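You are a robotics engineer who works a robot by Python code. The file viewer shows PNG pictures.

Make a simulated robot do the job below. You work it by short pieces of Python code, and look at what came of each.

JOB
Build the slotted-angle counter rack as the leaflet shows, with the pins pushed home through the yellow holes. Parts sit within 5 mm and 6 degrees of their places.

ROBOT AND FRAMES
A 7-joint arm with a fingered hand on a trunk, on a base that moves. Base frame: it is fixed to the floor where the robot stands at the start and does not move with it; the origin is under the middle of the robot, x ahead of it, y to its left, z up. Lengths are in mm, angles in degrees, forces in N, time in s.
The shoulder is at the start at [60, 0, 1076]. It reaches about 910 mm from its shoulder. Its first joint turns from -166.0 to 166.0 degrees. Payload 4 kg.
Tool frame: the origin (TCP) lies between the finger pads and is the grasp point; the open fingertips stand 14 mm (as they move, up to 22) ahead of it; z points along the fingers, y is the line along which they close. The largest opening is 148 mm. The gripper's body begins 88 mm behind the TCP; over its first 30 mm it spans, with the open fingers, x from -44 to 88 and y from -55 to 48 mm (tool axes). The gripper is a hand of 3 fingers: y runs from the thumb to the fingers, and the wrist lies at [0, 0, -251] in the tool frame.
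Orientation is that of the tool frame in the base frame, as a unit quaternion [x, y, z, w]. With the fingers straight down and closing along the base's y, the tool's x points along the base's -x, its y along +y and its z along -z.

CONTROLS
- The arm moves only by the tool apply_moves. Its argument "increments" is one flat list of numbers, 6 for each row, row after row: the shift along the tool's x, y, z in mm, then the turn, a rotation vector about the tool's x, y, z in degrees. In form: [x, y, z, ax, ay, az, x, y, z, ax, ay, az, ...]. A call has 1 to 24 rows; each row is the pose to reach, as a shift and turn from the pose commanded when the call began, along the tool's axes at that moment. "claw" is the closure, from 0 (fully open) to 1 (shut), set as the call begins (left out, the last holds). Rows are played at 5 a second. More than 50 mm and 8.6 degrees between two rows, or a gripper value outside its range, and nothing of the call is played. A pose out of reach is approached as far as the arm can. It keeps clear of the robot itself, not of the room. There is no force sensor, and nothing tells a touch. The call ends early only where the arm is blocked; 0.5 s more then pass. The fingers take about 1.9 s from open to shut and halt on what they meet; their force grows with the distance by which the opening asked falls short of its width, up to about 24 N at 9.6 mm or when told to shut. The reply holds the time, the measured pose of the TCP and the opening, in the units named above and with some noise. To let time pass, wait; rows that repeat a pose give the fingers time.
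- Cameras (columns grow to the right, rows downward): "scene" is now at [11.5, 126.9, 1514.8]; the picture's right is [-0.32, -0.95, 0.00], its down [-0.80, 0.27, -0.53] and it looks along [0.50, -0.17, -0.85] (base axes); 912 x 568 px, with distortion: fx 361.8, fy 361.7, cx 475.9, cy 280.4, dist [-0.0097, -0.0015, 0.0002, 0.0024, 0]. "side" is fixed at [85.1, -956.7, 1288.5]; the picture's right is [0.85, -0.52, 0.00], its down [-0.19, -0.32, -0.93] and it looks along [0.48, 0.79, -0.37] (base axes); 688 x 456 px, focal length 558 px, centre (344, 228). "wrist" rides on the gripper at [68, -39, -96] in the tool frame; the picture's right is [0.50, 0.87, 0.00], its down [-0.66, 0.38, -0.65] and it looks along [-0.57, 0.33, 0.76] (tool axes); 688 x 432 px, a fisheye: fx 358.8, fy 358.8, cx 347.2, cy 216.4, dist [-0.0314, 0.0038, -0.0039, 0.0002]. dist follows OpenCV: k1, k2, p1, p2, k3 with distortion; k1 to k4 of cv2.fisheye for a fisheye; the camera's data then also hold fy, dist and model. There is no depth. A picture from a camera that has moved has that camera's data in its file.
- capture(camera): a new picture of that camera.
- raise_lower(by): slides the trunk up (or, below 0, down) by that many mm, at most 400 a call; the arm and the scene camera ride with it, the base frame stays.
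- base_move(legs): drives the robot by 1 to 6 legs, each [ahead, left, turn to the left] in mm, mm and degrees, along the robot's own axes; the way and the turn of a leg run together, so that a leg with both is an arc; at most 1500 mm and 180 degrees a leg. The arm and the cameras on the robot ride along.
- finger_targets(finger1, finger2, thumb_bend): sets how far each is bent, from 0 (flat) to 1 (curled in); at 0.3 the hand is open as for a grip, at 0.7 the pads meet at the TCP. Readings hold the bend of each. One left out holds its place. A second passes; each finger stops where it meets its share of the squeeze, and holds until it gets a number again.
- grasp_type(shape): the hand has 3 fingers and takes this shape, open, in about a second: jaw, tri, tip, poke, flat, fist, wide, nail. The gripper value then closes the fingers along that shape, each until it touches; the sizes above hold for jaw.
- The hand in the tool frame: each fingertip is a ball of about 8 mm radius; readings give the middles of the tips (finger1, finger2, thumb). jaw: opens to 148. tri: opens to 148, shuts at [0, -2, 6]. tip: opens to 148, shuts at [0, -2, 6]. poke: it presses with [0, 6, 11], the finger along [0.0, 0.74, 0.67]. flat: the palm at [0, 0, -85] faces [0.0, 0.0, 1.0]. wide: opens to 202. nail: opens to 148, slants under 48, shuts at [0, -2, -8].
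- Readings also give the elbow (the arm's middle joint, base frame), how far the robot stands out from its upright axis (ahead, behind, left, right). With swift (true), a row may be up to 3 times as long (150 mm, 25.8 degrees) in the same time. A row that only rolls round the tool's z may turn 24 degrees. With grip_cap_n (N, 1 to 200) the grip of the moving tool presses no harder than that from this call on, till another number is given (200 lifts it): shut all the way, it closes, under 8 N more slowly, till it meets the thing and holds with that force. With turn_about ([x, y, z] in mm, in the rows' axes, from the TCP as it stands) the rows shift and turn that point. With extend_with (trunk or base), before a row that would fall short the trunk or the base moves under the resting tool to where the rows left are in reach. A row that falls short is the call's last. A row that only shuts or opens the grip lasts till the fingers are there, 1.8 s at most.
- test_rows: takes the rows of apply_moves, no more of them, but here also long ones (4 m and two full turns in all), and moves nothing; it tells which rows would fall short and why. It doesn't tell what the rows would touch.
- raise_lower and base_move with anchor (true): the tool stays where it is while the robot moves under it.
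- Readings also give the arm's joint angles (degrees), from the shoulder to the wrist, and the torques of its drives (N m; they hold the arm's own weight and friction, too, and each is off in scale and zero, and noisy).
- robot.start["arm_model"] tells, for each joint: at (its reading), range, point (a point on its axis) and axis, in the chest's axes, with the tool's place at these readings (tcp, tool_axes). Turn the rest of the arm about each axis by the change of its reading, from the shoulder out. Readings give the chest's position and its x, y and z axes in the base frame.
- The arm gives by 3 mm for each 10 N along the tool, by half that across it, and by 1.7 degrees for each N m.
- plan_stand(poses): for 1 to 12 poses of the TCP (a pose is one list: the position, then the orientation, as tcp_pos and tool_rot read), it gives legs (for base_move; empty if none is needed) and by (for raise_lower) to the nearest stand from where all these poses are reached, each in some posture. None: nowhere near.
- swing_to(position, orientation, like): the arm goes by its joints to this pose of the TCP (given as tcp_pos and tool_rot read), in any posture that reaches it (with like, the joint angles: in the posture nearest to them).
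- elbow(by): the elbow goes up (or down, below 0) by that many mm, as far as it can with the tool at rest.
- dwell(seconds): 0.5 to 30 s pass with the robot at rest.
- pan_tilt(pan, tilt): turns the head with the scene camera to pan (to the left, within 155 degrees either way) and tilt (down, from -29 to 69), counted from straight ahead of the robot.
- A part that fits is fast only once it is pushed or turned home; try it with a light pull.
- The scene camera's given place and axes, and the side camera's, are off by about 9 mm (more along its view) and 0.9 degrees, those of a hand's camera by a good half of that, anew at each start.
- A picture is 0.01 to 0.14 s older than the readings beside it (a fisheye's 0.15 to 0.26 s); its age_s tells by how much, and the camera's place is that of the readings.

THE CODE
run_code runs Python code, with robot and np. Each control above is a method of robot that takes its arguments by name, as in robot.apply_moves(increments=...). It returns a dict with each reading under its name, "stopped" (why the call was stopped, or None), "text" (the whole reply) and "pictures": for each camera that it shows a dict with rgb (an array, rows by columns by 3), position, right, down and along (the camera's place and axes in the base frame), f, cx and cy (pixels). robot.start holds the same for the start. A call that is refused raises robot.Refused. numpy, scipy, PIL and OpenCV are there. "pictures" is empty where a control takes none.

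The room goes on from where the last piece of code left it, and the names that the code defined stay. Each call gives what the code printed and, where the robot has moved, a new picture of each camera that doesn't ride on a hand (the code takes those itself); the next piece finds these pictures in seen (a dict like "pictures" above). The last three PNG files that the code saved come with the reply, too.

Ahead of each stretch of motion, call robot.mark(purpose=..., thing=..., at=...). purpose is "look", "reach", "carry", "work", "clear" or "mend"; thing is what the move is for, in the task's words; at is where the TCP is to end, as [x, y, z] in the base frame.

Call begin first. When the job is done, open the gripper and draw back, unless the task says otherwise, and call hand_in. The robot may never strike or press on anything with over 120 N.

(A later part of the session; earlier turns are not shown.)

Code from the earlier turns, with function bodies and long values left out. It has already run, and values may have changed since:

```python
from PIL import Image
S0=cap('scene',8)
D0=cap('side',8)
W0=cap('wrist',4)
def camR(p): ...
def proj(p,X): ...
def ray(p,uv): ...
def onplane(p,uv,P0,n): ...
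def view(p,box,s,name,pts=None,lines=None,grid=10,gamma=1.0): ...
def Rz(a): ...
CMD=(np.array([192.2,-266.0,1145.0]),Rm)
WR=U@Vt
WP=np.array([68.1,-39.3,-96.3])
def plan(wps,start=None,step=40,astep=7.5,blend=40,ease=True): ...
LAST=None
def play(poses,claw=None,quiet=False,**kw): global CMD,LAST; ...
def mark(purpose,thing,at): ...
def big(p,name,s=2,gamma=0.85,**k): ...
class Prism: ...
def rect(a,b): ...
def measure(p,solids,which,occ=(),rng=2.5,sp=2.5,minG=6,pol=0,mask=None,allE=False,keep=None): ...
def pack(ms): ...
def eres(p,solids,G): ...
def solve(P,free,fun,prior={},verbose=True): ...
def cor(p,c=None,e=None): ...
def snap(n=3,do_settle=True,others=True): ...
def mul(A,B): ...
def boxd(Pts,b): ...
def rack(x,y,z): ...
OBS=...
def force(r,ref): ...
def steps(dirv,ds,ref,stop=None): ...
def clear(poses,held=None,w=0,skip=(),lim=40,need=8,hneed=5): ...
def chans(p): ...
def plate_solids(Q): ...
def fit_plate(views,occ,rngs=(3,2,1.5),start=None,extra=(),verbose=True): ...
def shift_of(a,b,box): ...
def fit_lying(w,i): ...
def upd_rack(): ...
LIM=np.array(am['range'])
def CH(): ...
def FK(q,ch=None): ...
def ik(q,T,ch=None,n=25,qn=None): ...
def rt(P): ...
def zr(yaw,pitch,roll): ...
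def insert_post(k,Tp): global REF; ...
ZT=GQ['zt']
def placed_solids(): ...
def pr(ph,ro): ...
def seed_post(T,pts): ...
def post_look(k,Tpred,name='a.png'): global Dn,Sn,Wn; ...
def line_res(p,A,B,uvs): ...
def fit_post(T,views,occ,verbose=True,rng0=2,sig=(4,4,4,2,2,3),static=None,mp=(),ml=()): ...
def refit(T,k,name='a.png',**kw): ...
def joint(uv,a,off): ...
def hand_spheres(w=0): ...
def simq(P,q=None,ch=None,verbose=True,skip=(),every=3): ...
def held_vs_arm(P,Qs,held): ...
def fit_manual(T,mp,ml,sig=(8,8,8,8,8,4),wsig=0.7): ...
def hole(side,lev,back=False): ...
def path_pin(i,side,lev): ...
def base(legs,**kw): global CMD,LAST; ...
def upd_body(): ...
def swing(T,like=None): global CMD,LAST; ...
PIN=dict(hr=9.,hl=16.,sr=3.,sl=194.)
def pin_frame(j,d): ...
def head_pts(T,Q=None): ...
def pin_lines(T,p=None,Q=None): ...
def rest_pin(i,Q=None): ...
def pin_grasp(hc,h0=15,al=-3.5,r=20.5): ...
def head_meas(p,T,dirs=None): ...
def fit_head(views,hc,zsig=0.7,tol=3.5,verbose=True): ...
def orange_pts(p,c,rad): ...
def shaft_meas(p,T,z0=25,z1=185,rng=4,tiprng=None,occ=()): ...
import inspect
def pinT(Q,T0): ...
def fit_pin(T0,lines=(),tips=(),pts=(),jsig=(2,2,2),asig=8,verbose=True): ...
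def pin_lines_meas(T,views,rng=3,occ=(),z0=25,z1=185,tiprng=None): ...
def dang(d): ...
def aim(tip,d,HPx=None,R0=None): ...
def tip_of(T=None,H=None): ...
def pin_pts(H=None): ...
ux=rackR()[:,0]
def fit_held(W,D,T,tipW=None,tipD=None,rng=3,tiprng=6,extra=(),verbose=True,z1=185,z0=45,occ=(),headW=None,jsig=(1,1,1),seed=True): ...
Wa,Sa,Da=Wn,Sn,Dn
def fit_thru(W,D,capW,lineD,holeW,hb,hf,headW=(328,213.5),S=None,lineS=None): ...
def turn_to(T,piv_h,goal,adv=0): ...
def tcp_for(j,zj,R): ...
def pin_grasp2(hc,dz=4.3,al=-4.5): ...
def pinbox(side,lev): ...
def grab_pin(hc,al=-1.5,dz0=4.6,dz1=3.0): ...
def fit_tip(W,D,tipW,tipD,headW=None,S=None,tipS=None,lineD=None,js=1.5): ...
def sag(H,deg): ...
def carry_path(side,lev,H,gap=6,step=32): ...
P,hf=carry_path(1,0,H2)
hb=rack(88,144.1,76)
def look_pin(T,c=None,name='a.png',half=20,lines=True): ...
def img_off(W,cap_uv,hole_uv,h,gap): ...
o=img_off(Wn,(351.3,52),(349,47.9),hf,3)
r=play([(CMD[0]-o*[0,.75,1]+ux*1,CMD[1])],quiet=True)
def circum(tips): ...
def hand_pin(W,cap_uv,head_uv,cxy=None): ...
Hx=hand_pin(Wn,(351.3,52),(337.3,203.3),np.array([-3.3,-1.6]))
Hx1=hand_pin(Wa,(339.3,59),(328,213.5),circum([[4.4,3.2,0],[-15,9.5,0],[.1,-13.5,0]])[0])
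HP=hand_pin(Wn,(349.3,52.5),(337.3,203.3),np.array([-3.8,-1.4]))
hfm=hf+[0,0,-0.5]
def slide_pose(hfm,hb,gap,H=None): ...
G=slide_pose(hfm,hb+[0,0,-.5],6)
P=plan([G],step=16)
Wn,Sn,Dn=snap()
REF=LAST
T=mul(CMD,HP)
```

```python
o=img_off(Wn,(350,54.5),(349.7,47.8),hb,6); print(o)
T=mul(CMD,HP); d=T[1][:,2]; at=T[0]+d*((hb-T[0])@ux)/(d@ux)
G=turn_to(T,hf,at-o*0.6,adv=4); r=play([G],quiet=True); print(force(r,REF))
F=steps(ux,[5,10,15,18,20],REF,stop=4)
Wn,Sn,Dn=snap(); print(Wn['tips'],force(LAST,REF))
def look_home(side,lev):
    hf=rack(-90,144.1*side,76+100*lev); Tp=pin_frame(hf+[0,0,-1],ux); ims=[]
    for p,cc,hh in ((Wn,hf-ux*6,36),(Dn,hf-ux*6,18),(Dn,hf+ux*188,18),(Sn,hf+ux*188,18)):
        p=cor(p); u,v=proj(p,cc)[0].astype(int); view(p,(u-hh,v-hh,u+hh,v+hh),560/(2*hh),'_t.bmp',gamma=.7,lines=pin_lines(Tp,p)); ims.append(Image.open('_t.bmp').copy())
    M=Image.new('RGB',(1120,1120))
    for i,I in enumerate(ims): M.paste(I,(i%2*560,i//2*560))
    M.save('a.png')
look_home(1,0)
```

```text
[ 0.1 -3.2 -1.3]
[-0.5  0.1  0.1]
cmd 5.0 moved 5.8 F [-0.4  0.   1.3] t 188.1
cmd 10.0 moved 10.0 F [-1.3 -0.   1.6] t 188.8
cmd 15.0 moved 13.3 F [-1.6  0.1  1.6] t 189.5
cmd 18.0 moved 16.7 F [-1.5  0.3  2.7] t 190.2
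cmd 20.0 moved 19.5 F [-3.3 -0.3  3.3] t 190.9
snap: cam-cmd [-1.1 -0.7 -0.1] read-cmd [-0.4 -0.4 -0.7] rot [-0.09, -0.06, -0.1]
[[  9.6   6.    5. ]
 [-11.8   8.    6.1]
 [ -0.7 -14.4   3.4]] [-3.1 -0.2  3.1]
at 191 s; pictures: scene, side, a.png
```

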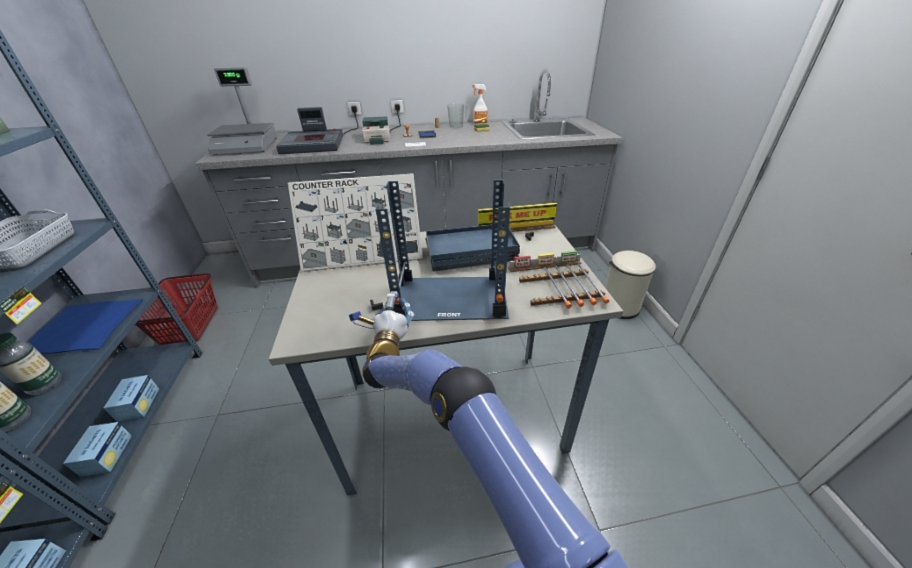

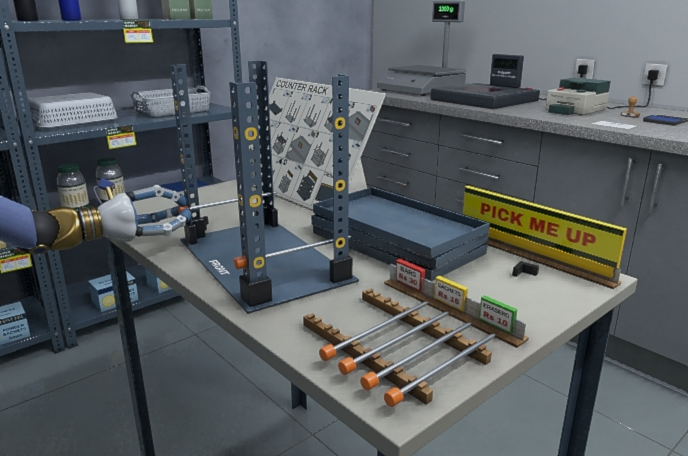

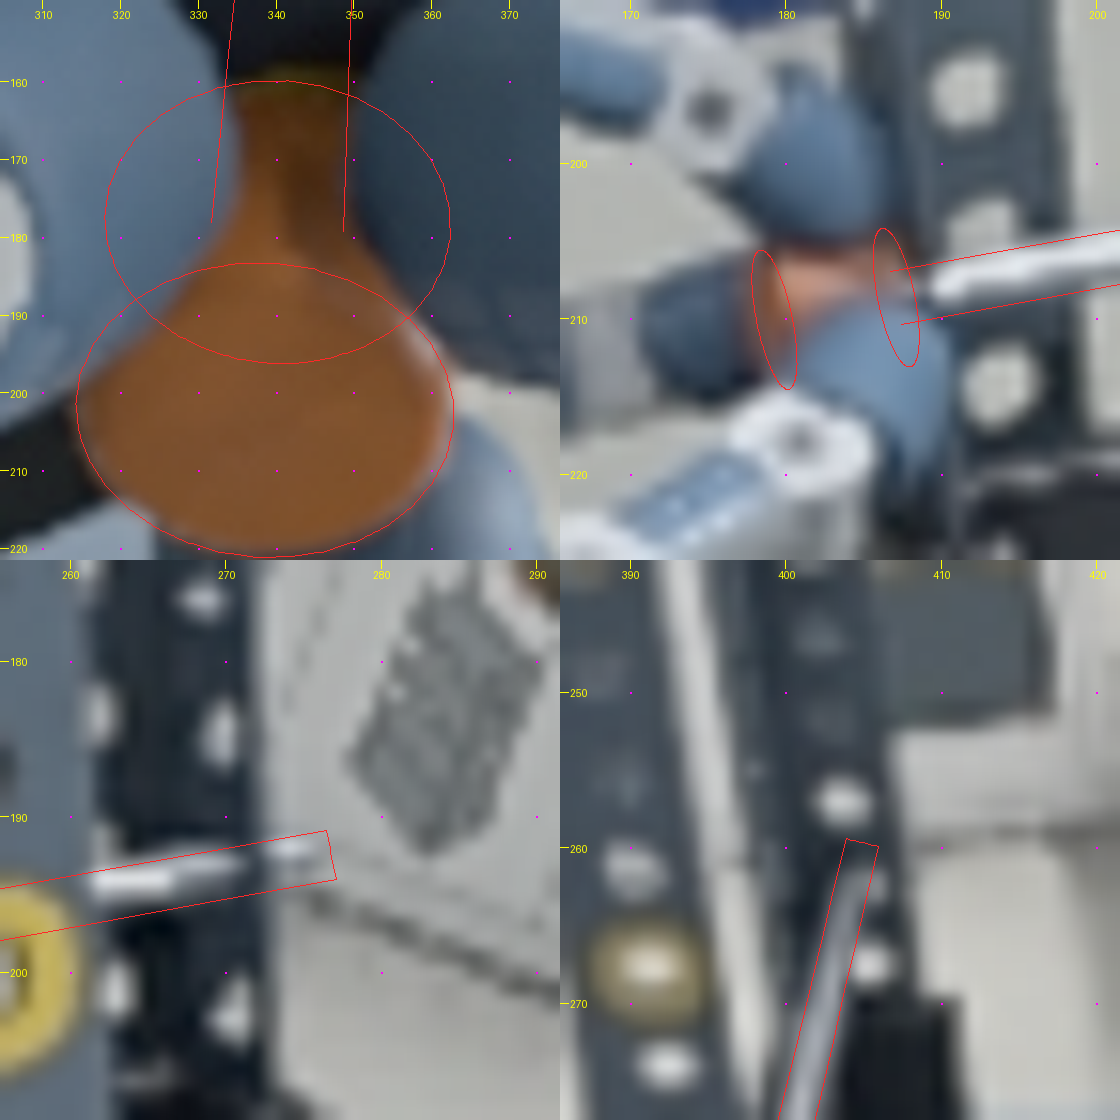

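```python
F=steps(ux,[1.6],REF,stop=4)
Wn,Sn,Dn=snap(); print(force(LAST,REF)); look_home(1,0)
view(cor(Dn),(300,175,500,285),6.5,'b.png',gamma=.75)
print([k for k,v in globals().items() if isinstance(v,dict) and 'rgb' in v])
```

```text
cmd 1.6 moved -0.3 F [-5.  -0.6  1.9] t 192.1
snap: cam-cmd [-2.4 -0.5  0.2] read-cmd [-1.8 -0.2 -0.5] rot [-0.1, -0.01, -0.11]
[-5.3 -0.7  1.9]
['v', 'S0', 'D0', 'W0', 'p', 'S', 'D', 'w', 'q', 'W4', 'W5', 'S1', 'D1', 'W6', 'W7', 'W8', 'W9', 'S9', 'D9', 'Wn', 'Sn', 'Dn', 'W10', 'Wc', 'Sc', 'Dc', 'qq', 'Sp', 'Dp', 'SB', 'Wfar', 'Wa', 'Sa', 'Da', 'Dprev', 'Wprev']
at 193 s; pictures: scene, side, a.png, b.png
```

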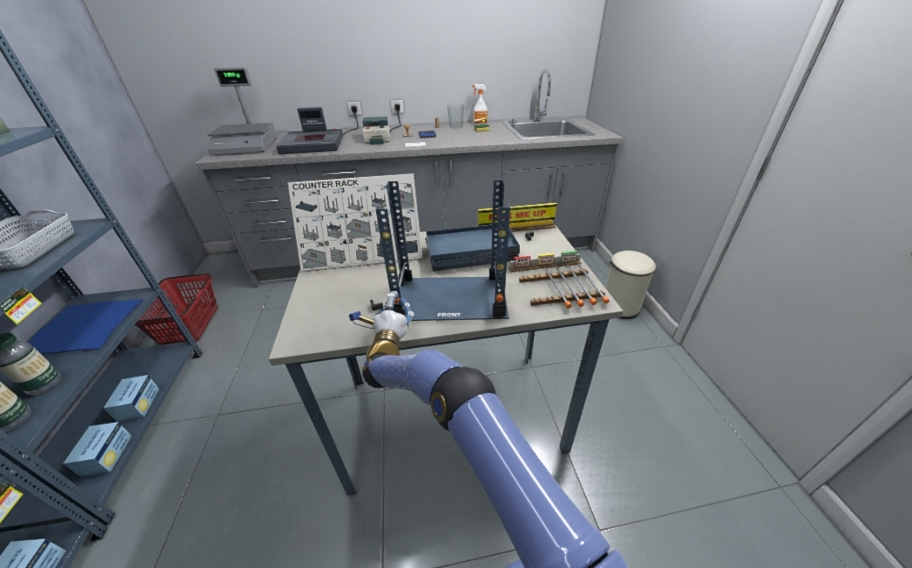

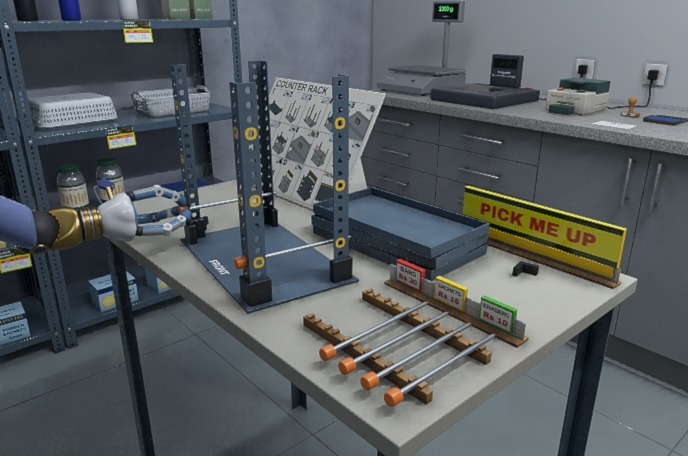

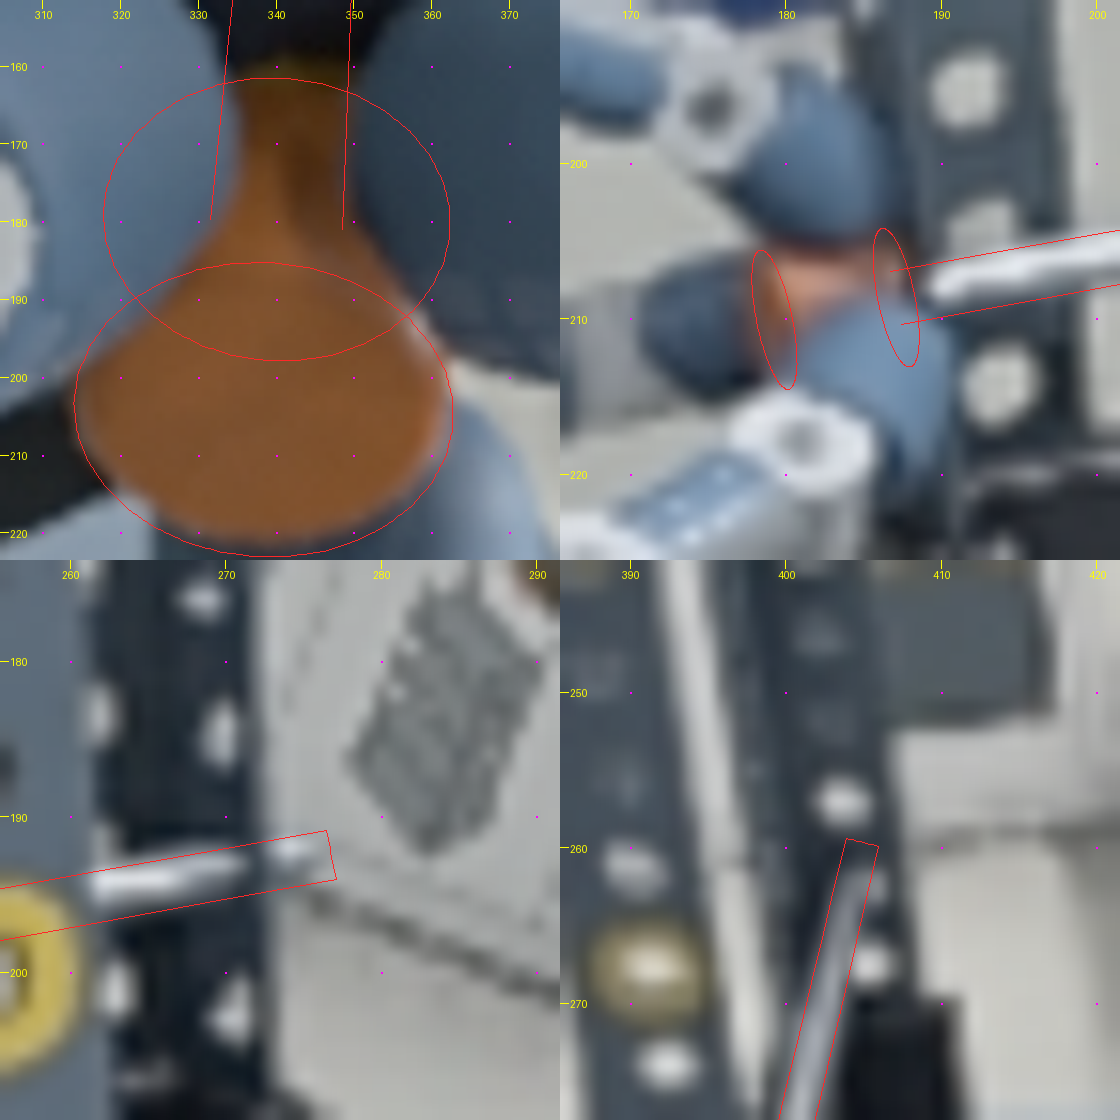

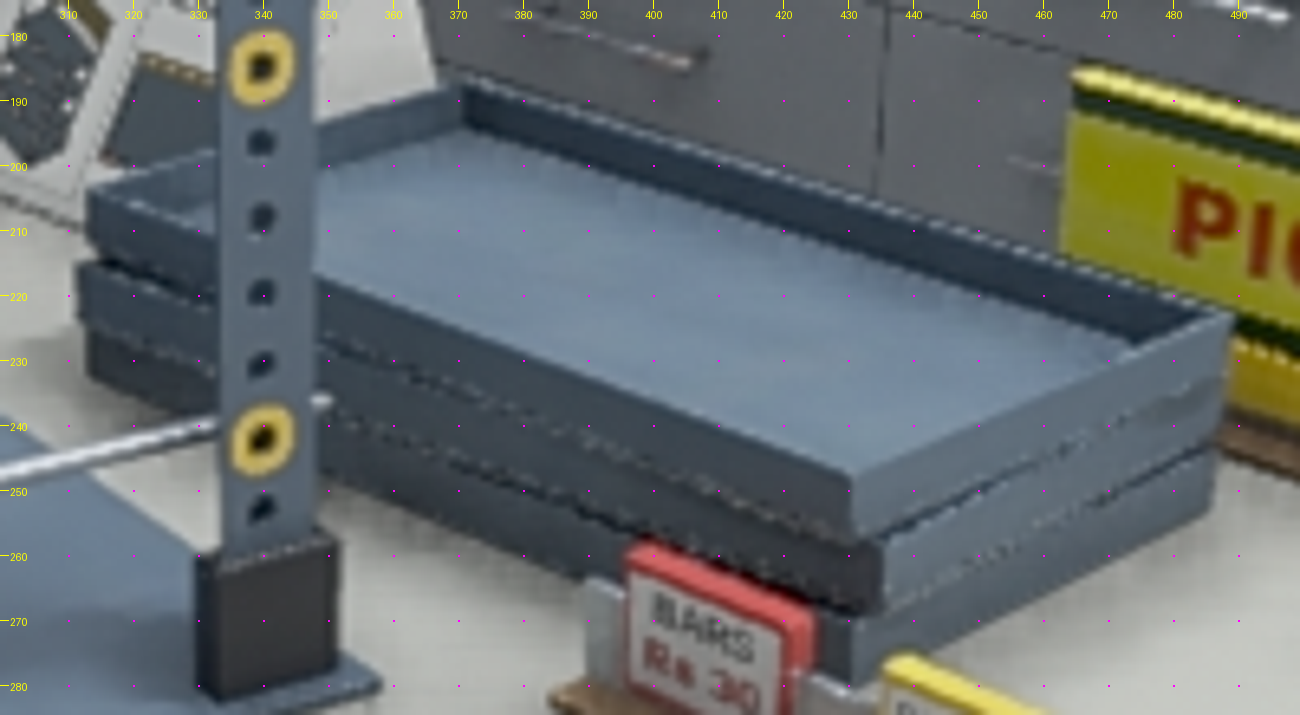

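```python
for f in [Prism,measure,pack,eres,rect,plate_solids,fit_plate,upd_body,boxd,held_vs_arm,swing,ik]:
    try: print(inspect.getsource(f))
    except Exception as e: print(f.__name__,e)
tc=np.array([710,-120,915.])
for k in ['S0','S1','S9','Sc','Sp','SB','W0','W4','W5','W6','W7','W8','W9','W10','Wc','Wfar']:
    p=globals()[k]; print(k,np.round(p['position']),np.round(proj(cor(p),tc)[0]))
```

```text
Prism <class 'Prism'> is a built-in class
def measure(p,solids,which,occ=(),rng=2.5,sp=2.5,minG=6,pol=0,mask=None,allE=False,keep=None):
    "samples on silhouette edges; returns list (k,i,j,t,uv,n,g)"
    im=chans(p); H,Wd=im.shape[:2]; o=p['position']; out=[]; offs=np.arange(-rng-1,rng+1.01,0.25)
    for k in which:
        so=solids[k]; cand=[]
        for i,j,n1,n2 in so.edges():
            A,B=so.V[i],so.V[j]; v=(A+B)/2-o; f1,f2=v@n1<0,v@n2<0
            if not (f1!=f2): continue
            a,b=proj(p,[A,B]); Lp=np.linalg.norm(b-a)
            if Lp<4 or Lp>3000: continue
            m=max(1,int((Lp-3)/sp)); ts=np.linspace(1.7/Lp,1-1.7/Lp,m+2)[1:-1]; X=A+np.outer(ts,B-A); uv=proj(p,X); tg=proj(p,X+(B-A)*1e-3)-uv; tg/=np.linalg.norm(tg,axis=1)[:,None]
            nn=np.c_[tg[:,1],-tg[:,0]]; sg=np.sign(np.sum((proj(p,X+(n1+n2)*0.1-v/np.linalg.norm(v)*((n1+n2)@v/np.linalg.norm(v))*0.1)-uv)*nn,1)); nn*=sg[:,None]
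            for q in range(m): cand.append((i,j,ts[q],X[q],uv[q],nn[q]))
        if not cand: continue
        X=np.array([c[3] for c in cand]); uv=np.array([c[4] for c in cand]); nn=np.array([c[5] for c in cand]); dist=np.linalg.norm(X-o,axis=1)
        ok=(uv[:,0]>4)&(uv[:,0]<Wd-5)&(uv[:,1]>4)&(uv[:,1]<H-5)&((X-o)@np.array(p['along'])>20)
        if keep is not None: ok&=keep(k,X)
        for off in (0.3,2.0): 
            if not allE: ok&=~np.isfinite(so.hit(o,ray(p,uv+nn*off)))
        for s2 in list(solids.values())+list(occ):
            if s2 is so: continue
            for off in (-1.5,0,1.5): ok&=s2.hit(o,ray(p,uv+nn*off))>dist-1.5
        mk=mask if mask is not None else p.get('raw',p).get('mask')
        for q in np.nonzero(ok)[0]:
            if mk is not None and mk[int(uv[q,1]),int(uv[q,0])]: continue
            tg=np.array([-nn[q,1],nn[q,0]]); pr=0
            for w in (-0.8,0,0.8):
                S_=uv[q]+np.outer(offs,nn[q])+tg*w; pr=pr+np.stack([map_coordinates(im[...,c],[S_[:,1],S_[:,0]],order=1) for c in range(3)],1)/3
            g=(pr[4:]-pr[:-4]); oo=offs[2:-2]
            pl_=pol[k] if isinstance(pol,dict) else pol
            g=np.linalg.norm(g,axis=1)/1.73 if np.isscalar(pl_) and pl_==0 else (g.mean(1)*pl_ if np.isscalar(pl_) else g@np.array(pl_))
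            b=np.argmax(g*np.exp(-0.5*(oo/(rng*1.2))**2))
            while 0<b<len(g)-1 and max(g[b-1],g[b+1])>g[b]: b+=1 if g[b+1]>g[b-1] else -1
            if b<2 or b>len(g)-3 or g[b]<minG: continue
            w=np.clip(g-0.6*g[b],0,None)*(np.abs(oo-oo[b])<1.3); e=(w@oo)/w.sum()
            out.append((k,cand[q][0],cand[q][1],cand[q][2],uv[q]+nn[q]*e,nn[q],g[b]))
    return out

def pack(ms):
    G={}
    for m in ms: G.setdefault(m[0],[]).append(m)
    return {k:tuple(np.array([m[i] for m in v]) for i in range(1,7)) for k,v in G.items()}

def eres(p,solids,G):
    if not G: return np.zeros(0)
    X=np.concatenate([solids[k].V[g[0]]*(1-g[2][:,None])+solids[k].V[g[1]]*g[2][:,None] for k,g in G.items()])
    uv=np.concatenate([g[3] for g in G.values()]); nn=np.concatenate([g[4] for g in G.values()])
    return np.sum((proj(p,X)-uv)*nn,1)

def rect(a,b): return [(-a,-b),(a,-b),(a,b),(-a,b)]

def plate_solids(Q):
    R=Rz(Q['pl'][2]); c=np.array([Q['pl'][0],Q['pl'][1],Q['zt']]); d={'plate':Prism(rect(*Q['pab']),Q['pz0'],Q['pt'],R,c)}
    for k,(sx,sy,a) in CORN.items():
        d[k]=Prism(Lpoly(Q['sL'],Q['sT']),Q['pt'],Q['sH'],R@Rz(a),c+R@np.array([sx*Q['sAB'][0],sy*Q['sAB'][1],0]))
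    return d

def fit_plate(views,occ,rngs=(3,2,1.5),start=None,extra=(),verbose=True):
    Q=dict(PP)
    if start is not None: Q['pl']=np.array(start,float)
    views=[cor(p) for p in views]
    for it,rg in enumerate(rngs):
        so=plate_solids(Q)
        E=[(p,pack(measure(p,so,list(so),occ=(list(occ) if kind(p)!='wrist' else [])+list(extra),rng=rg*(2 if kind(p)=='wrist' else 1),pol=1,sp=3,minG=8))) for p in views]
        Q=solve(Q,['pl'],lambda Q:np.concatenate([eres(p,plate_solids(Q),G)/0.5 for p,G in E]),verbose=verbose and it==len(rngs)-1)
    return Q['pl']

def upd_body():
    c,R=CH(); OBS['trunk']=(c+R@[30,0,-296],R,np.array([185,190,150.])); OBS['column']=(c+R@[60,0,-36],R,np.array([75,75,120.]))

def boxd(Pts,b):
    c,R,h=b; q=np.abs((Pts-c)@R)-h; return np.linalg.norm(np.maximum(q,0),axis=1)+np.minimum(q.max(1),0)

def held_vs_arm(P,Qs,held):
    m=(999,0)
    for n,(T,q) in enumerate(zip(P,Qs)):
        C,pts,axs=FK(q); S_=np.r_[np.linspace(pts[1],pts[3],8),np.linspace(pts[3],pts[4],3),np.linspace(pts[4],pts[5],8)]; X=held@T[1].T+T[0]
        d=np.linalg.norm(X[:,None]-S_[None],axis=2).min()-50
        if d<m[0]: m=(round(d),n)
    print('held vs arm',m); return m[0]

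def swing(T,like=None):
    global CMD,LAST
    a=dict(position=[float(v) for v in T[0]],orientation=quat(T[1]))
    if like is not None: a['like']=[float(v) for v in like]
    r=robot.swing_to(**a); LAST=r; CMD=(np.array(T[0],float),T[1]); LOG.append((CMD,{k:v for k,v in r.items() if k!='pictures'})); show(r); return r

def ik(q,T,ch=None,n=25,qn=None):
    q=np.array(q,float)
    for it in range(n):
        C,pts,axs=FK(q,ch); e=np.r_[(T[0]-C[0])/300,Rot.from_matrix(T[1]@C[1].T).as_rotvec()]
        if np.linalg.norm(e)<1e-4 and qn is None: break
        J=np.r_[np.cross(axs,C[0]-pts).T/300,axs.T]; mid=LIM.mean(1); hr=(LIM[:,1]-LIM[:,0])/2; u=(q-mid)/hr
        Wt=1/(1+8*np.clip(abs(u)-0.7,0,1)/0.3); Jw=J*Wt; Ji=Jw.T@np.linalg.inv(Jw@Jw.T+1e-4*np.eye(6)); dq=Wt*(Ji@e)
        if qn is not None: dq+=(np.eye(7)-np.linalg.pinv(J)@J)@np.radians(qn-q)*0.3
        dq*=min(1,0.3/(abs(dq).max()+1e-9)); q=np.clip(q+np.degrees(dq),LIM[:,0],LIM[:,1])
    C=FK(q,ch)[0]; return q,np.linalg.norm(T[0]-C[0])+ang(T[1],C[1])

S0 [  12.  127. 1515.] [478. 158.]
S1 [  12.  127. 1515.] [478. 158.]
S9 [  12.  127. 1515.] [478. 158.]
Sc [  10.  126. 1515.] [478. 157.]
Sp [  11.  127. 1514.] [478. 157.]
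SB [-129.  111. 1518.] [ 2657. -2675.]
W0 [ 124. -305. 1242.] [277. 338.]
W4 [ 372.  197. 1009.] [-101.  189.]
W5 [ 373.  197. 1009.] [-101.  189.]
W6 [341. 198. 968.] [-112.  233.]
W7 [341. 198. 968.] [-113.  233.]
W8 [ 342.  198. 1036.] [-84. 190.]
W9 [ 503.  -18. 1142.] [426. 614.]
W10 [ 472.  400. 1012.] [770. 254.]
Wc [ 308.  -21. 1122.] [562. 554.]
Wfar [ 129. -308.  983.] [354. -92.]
at 193 s; pictures: none, as the robot has not moved
```

```python
view(cor(S0),(405,110,555,215),9,'a.png',gamma=.75)
big(cor(W0),'b.png',s=2)
view(cor(D0),(300,175,500,285),6.5,'c.png',gamma=.75)
```

```text
at 193 s; pictures: a.png, b.png, c.png
```

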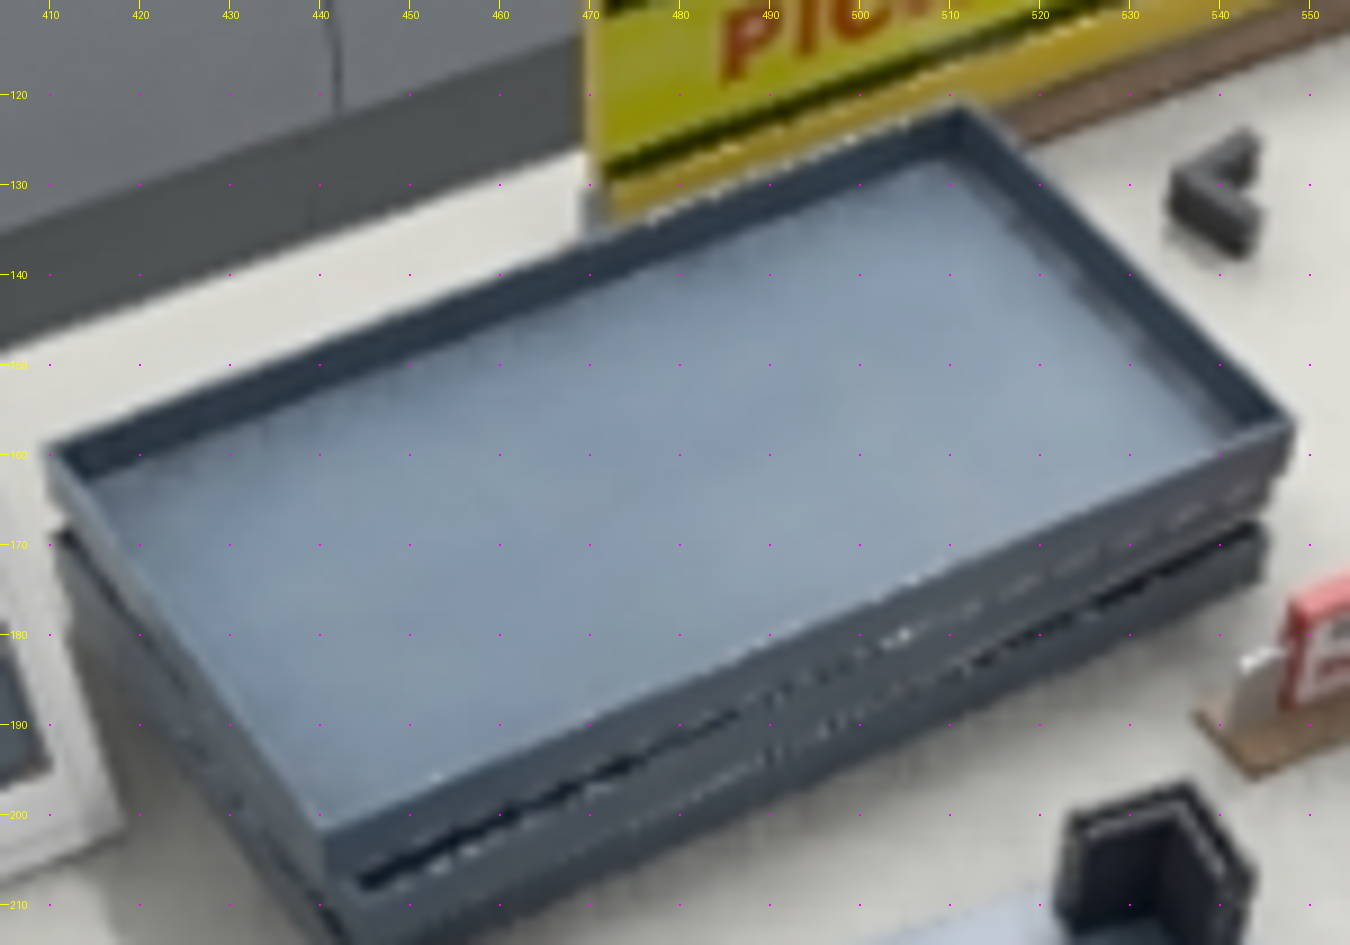

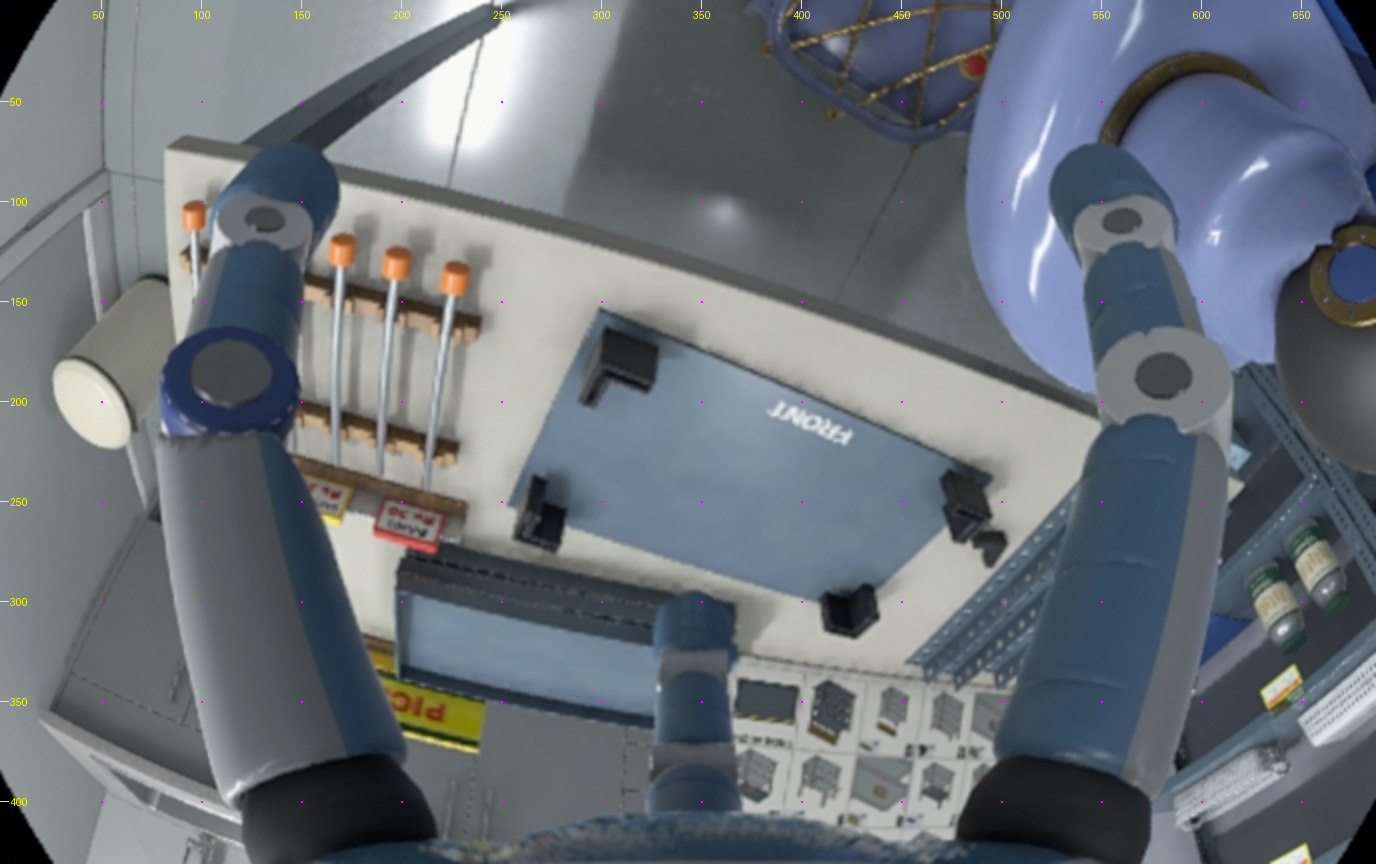

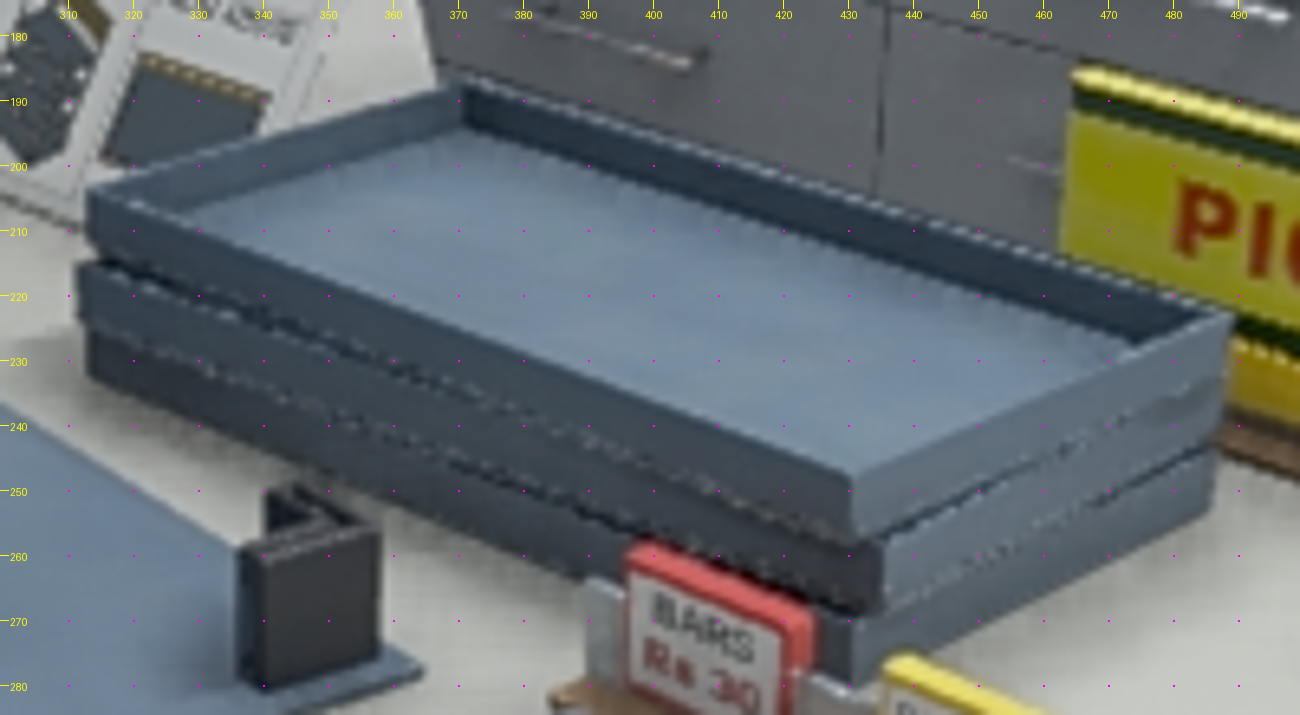

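```python
TQ={'ab':np.array([85.,155.]),'H':22.,'t0':np.array([711.,-120,10.]),'t1':np.array([711.,-120,12.]),'t2':np.array([711.,-120,10.])}
def tray_T(Q,k): t=Q['t%d'%k]; return np.array([t[0],t[1],ZT+Q['H']*k]),Rz(t[2])
def tray_solid(T,Q=None): Q=Q or TQ; return Prism(rect(*Q['ab']),0,Q['H'],T[1],T[0])
SG={'FL':(-1,1),'FR':(-1,-1),'BR':(1,-1),'BL':(1,1)}
def tcorner(T,c,top,Q=None): Q=Q or TQ; return T[0]+T[1]@np.array([SG[c][0]*Q['ab'][0],SG[c][1]*Q['ab'][1],Q['H']*top])
MP=[(S0,2,'BL',1,(409.4,159)),(S0,2,'BR',1,(511.4,120.7)),(S0,2,'FR',1,(548.6,156.4)),(S0,2,'FL',1,(440.2,202.3)),
(D0,2,'FL',1,(312.4,203.6)),(D0,2,'BL',1,(370,186.5)),(D0,2,'BR',1,(489.3,222.8)),(D0,2,'FR',1,(430.4,248.6)),(D0,2,'FR',0,(430.3,258.3)),(D0,2,'FL',0,(312.6,212.3)),
(D0,1,'FL',1,(311,214.8)),(D0,1,'FL',0,(311.3,223.5)),(D0,1,'FR',1,(435.5,258.6)),(D0,1,'FR',0,(435.3,269.3)),
(D0,0,'FL',0,(312.6,232.3)),(D0,0,'FR',0,(430.4,280)),(D0,0,'BR',0,(485.8,253)),(D0,0,'BR',1,(486.4,243.5)),(S0,0,'FR',0,(544.3,174)),(S0,0,'FR',1,(545.3,168.5)),(S0,0,'BL',1,(410,168.8))]
fm=lambda Q:np.concatenate([(proj(cor(p),tcorner(tray_T(Q,k),c,t,Q))[0]-uv)/0.5 for p,k,c,t,uv in MP])
TQ=solve(TQ,['ab','H','t0','t1','t2'],fm); print(np.round(fm(TQ)*.5,1).reshape(-1,2).tolist())
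def tray_lines(T,Q=None,inner=True):
    Q=Q or TQ; cs=['FL','FR','BR','BL']; L=[]
    for i,c in enumerate(cs):
        L+=[(tcorner(T,c,t,Q),tcorner(T,cs[(i+1)%4],t,Q)) for t in (0,1)]+[(tcorner(T,c,0,Q),tcorner(T,c,1,Q))]
    return L
L=sum([tray_lines(tray_T(TQ,k)) for k in range(3)],[])
view(cor(S0),(400,110,560,225),8.5,'a.png',gamma=.75,lines=L); view(cor(D0),(300,175,500,285),6.5,'c.png',gamma=.75,lines=L)
```

```text
n 42 rms 0.96
   ab [85.86, 156.48] +- [0.45, 0.37]
   H 21.54 +- [0.18]
   t0 [710.47, -120.09, 12.74] +- [0.73, 0.64, 0.27]
   t1 [710.2, -120.23, 15.09] +- [1.01, 1.29, 0.28]
   t2 [708.85, -121.78, 11.81] +- [0.62, 0.6, 0.16]
[[-0.9, 0.2], [0.2, -0.4], [0.3, -0.1], [-0.3, 0.1], [-0.1, -0.1], [0.6, 0.3], [-0.5, 0.2], [0.5, -0.8], [-0.1, 1.0], [-0.1, 1.0], [0.1, -0.3], [0.0, 0.7], [0.2, -0.4], [-0.3, 0.2], [0.2, 0.2], [0.0, 1.2], [-0.1, 0.3], [0.3, -0.5], [-0.6, 0.7], [-0.3, -0.0], [0.2, 4.1]]
at 193 s; pictures: a.png, c.png
```

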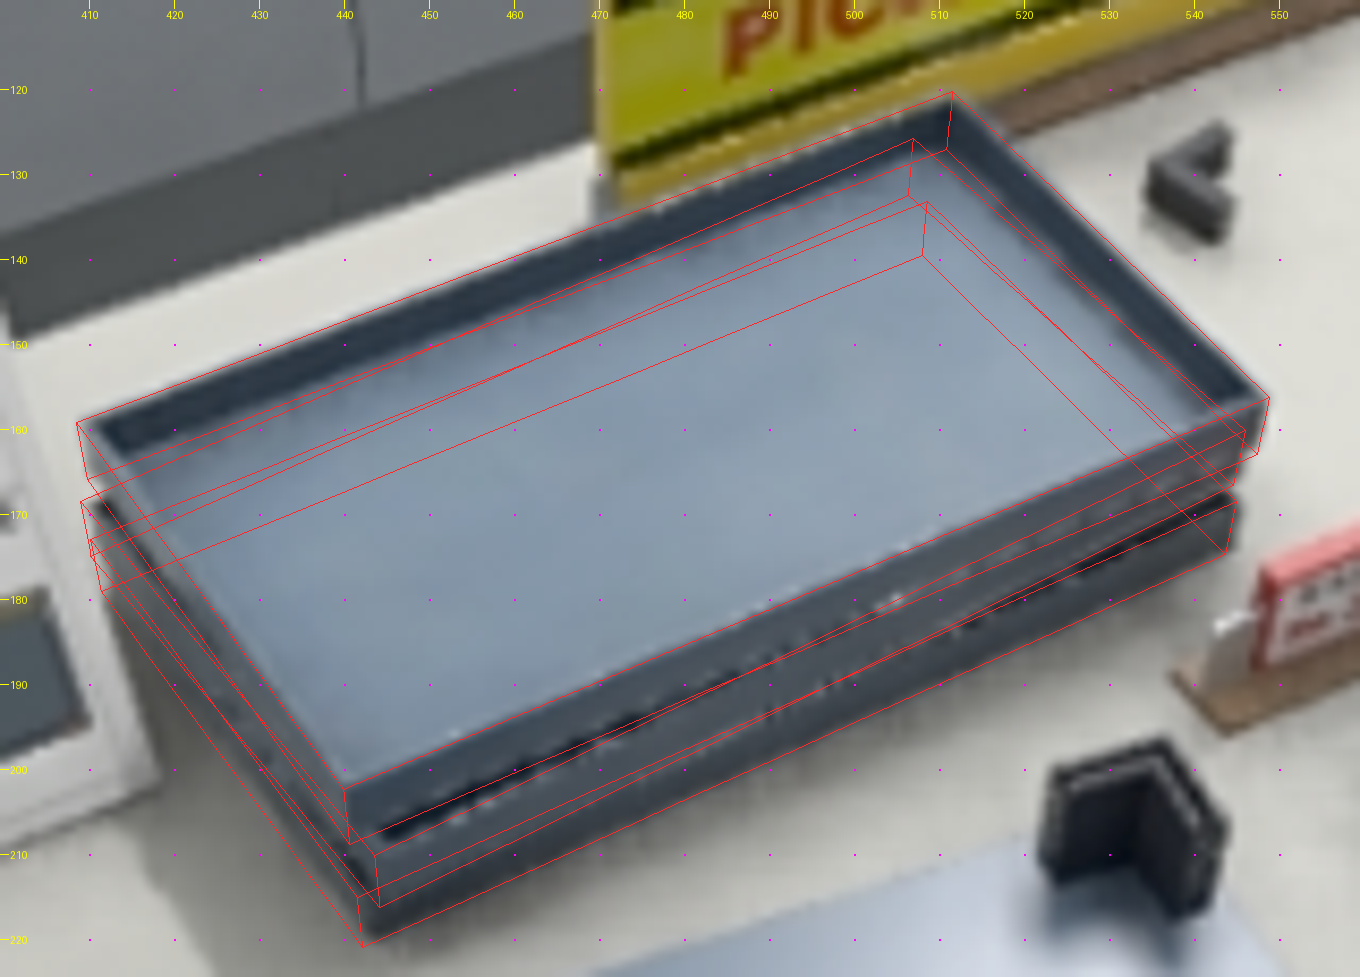

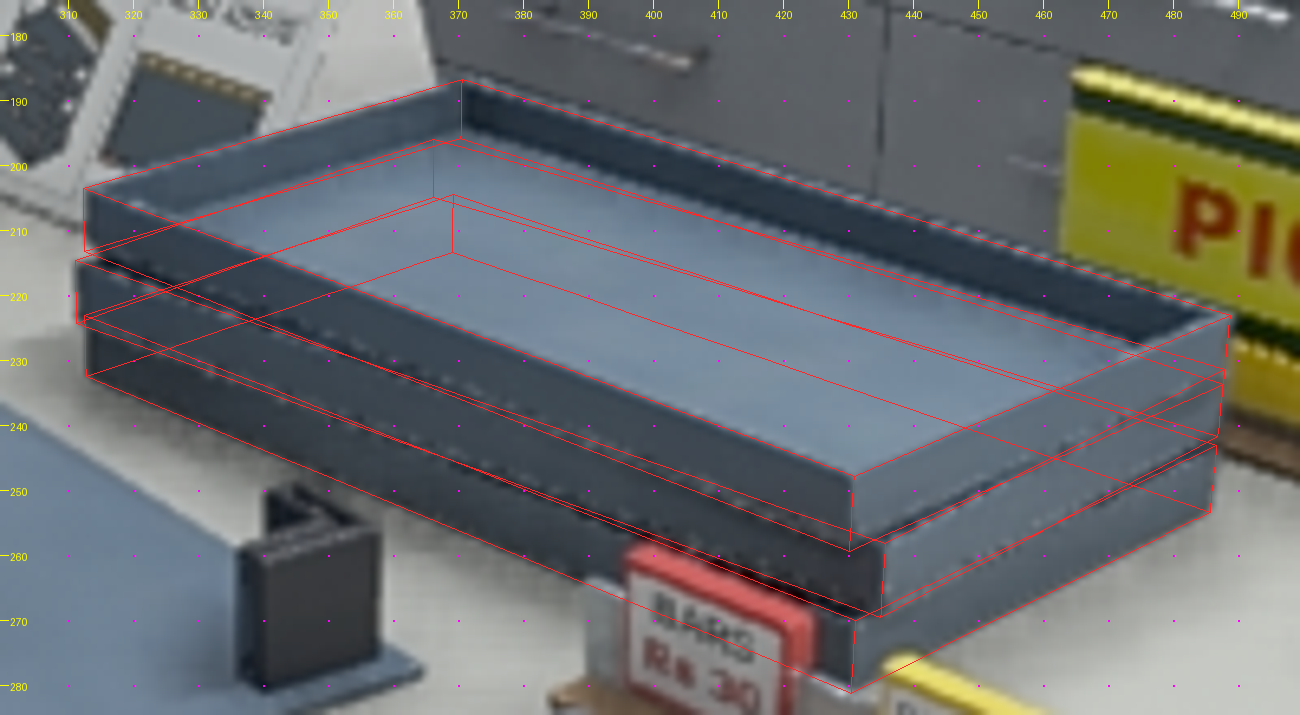

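```python
print(OBS['leaflet'],OBS['header'],OBS['tags'],OBS['trays'],sep='\n')
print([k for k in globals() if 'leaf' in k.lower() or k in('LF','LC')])
print(robot.start['arm_model'])
print(LIM)
view(cor(S0),(330,90,480,260),7,'a.png',gamma=.75)
view(cor(D0),(255,65,400,240),7,'b.png',gamma=.75)
```

```text
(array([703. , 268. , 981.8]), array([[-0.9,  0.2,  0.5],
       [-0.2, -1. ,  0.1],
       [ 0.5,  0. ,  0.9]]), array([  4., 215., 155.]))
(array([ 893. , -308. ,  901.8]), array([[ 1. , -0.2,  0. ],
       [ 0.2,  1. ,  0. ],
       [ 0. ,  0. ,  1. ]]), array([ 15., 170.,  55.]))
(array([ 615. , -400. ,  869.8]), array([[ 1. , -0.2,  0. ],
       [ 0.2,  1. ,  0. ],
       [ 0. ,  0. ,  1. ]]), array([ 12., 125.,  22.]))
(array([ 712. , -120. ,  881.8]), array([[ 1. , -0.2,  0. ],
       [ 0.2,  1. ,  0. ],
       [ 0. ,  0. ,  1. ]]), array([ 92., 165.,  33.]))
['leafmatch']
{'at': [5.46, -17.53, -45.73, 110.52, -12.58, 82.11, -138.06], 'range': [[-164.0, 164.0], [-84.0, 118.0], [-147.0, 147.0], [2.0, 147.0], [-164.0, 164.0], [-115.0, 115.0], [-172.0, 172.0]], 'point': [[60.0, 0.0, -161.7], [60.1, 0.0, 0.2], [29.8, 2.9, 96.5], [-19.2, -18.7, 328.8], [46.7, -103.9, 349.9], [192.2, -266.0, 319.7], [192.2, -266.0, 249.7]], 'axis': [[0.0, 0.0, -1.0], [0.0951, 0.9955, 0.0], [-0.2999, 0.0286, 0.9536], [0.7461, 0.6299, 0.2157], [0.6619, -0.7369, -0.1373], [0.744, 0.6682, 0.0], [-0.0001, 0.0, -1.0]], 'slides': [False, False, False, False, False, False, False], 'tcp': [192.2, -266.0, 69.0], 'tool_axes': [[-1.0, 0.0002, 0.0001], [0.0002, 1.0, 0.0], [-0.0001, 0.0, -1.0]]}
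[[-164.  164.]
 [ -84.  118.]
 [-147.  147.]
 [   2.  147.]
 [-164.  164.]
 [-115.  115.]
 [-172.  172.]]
at 193 s; pictures: a.png, b.png
```

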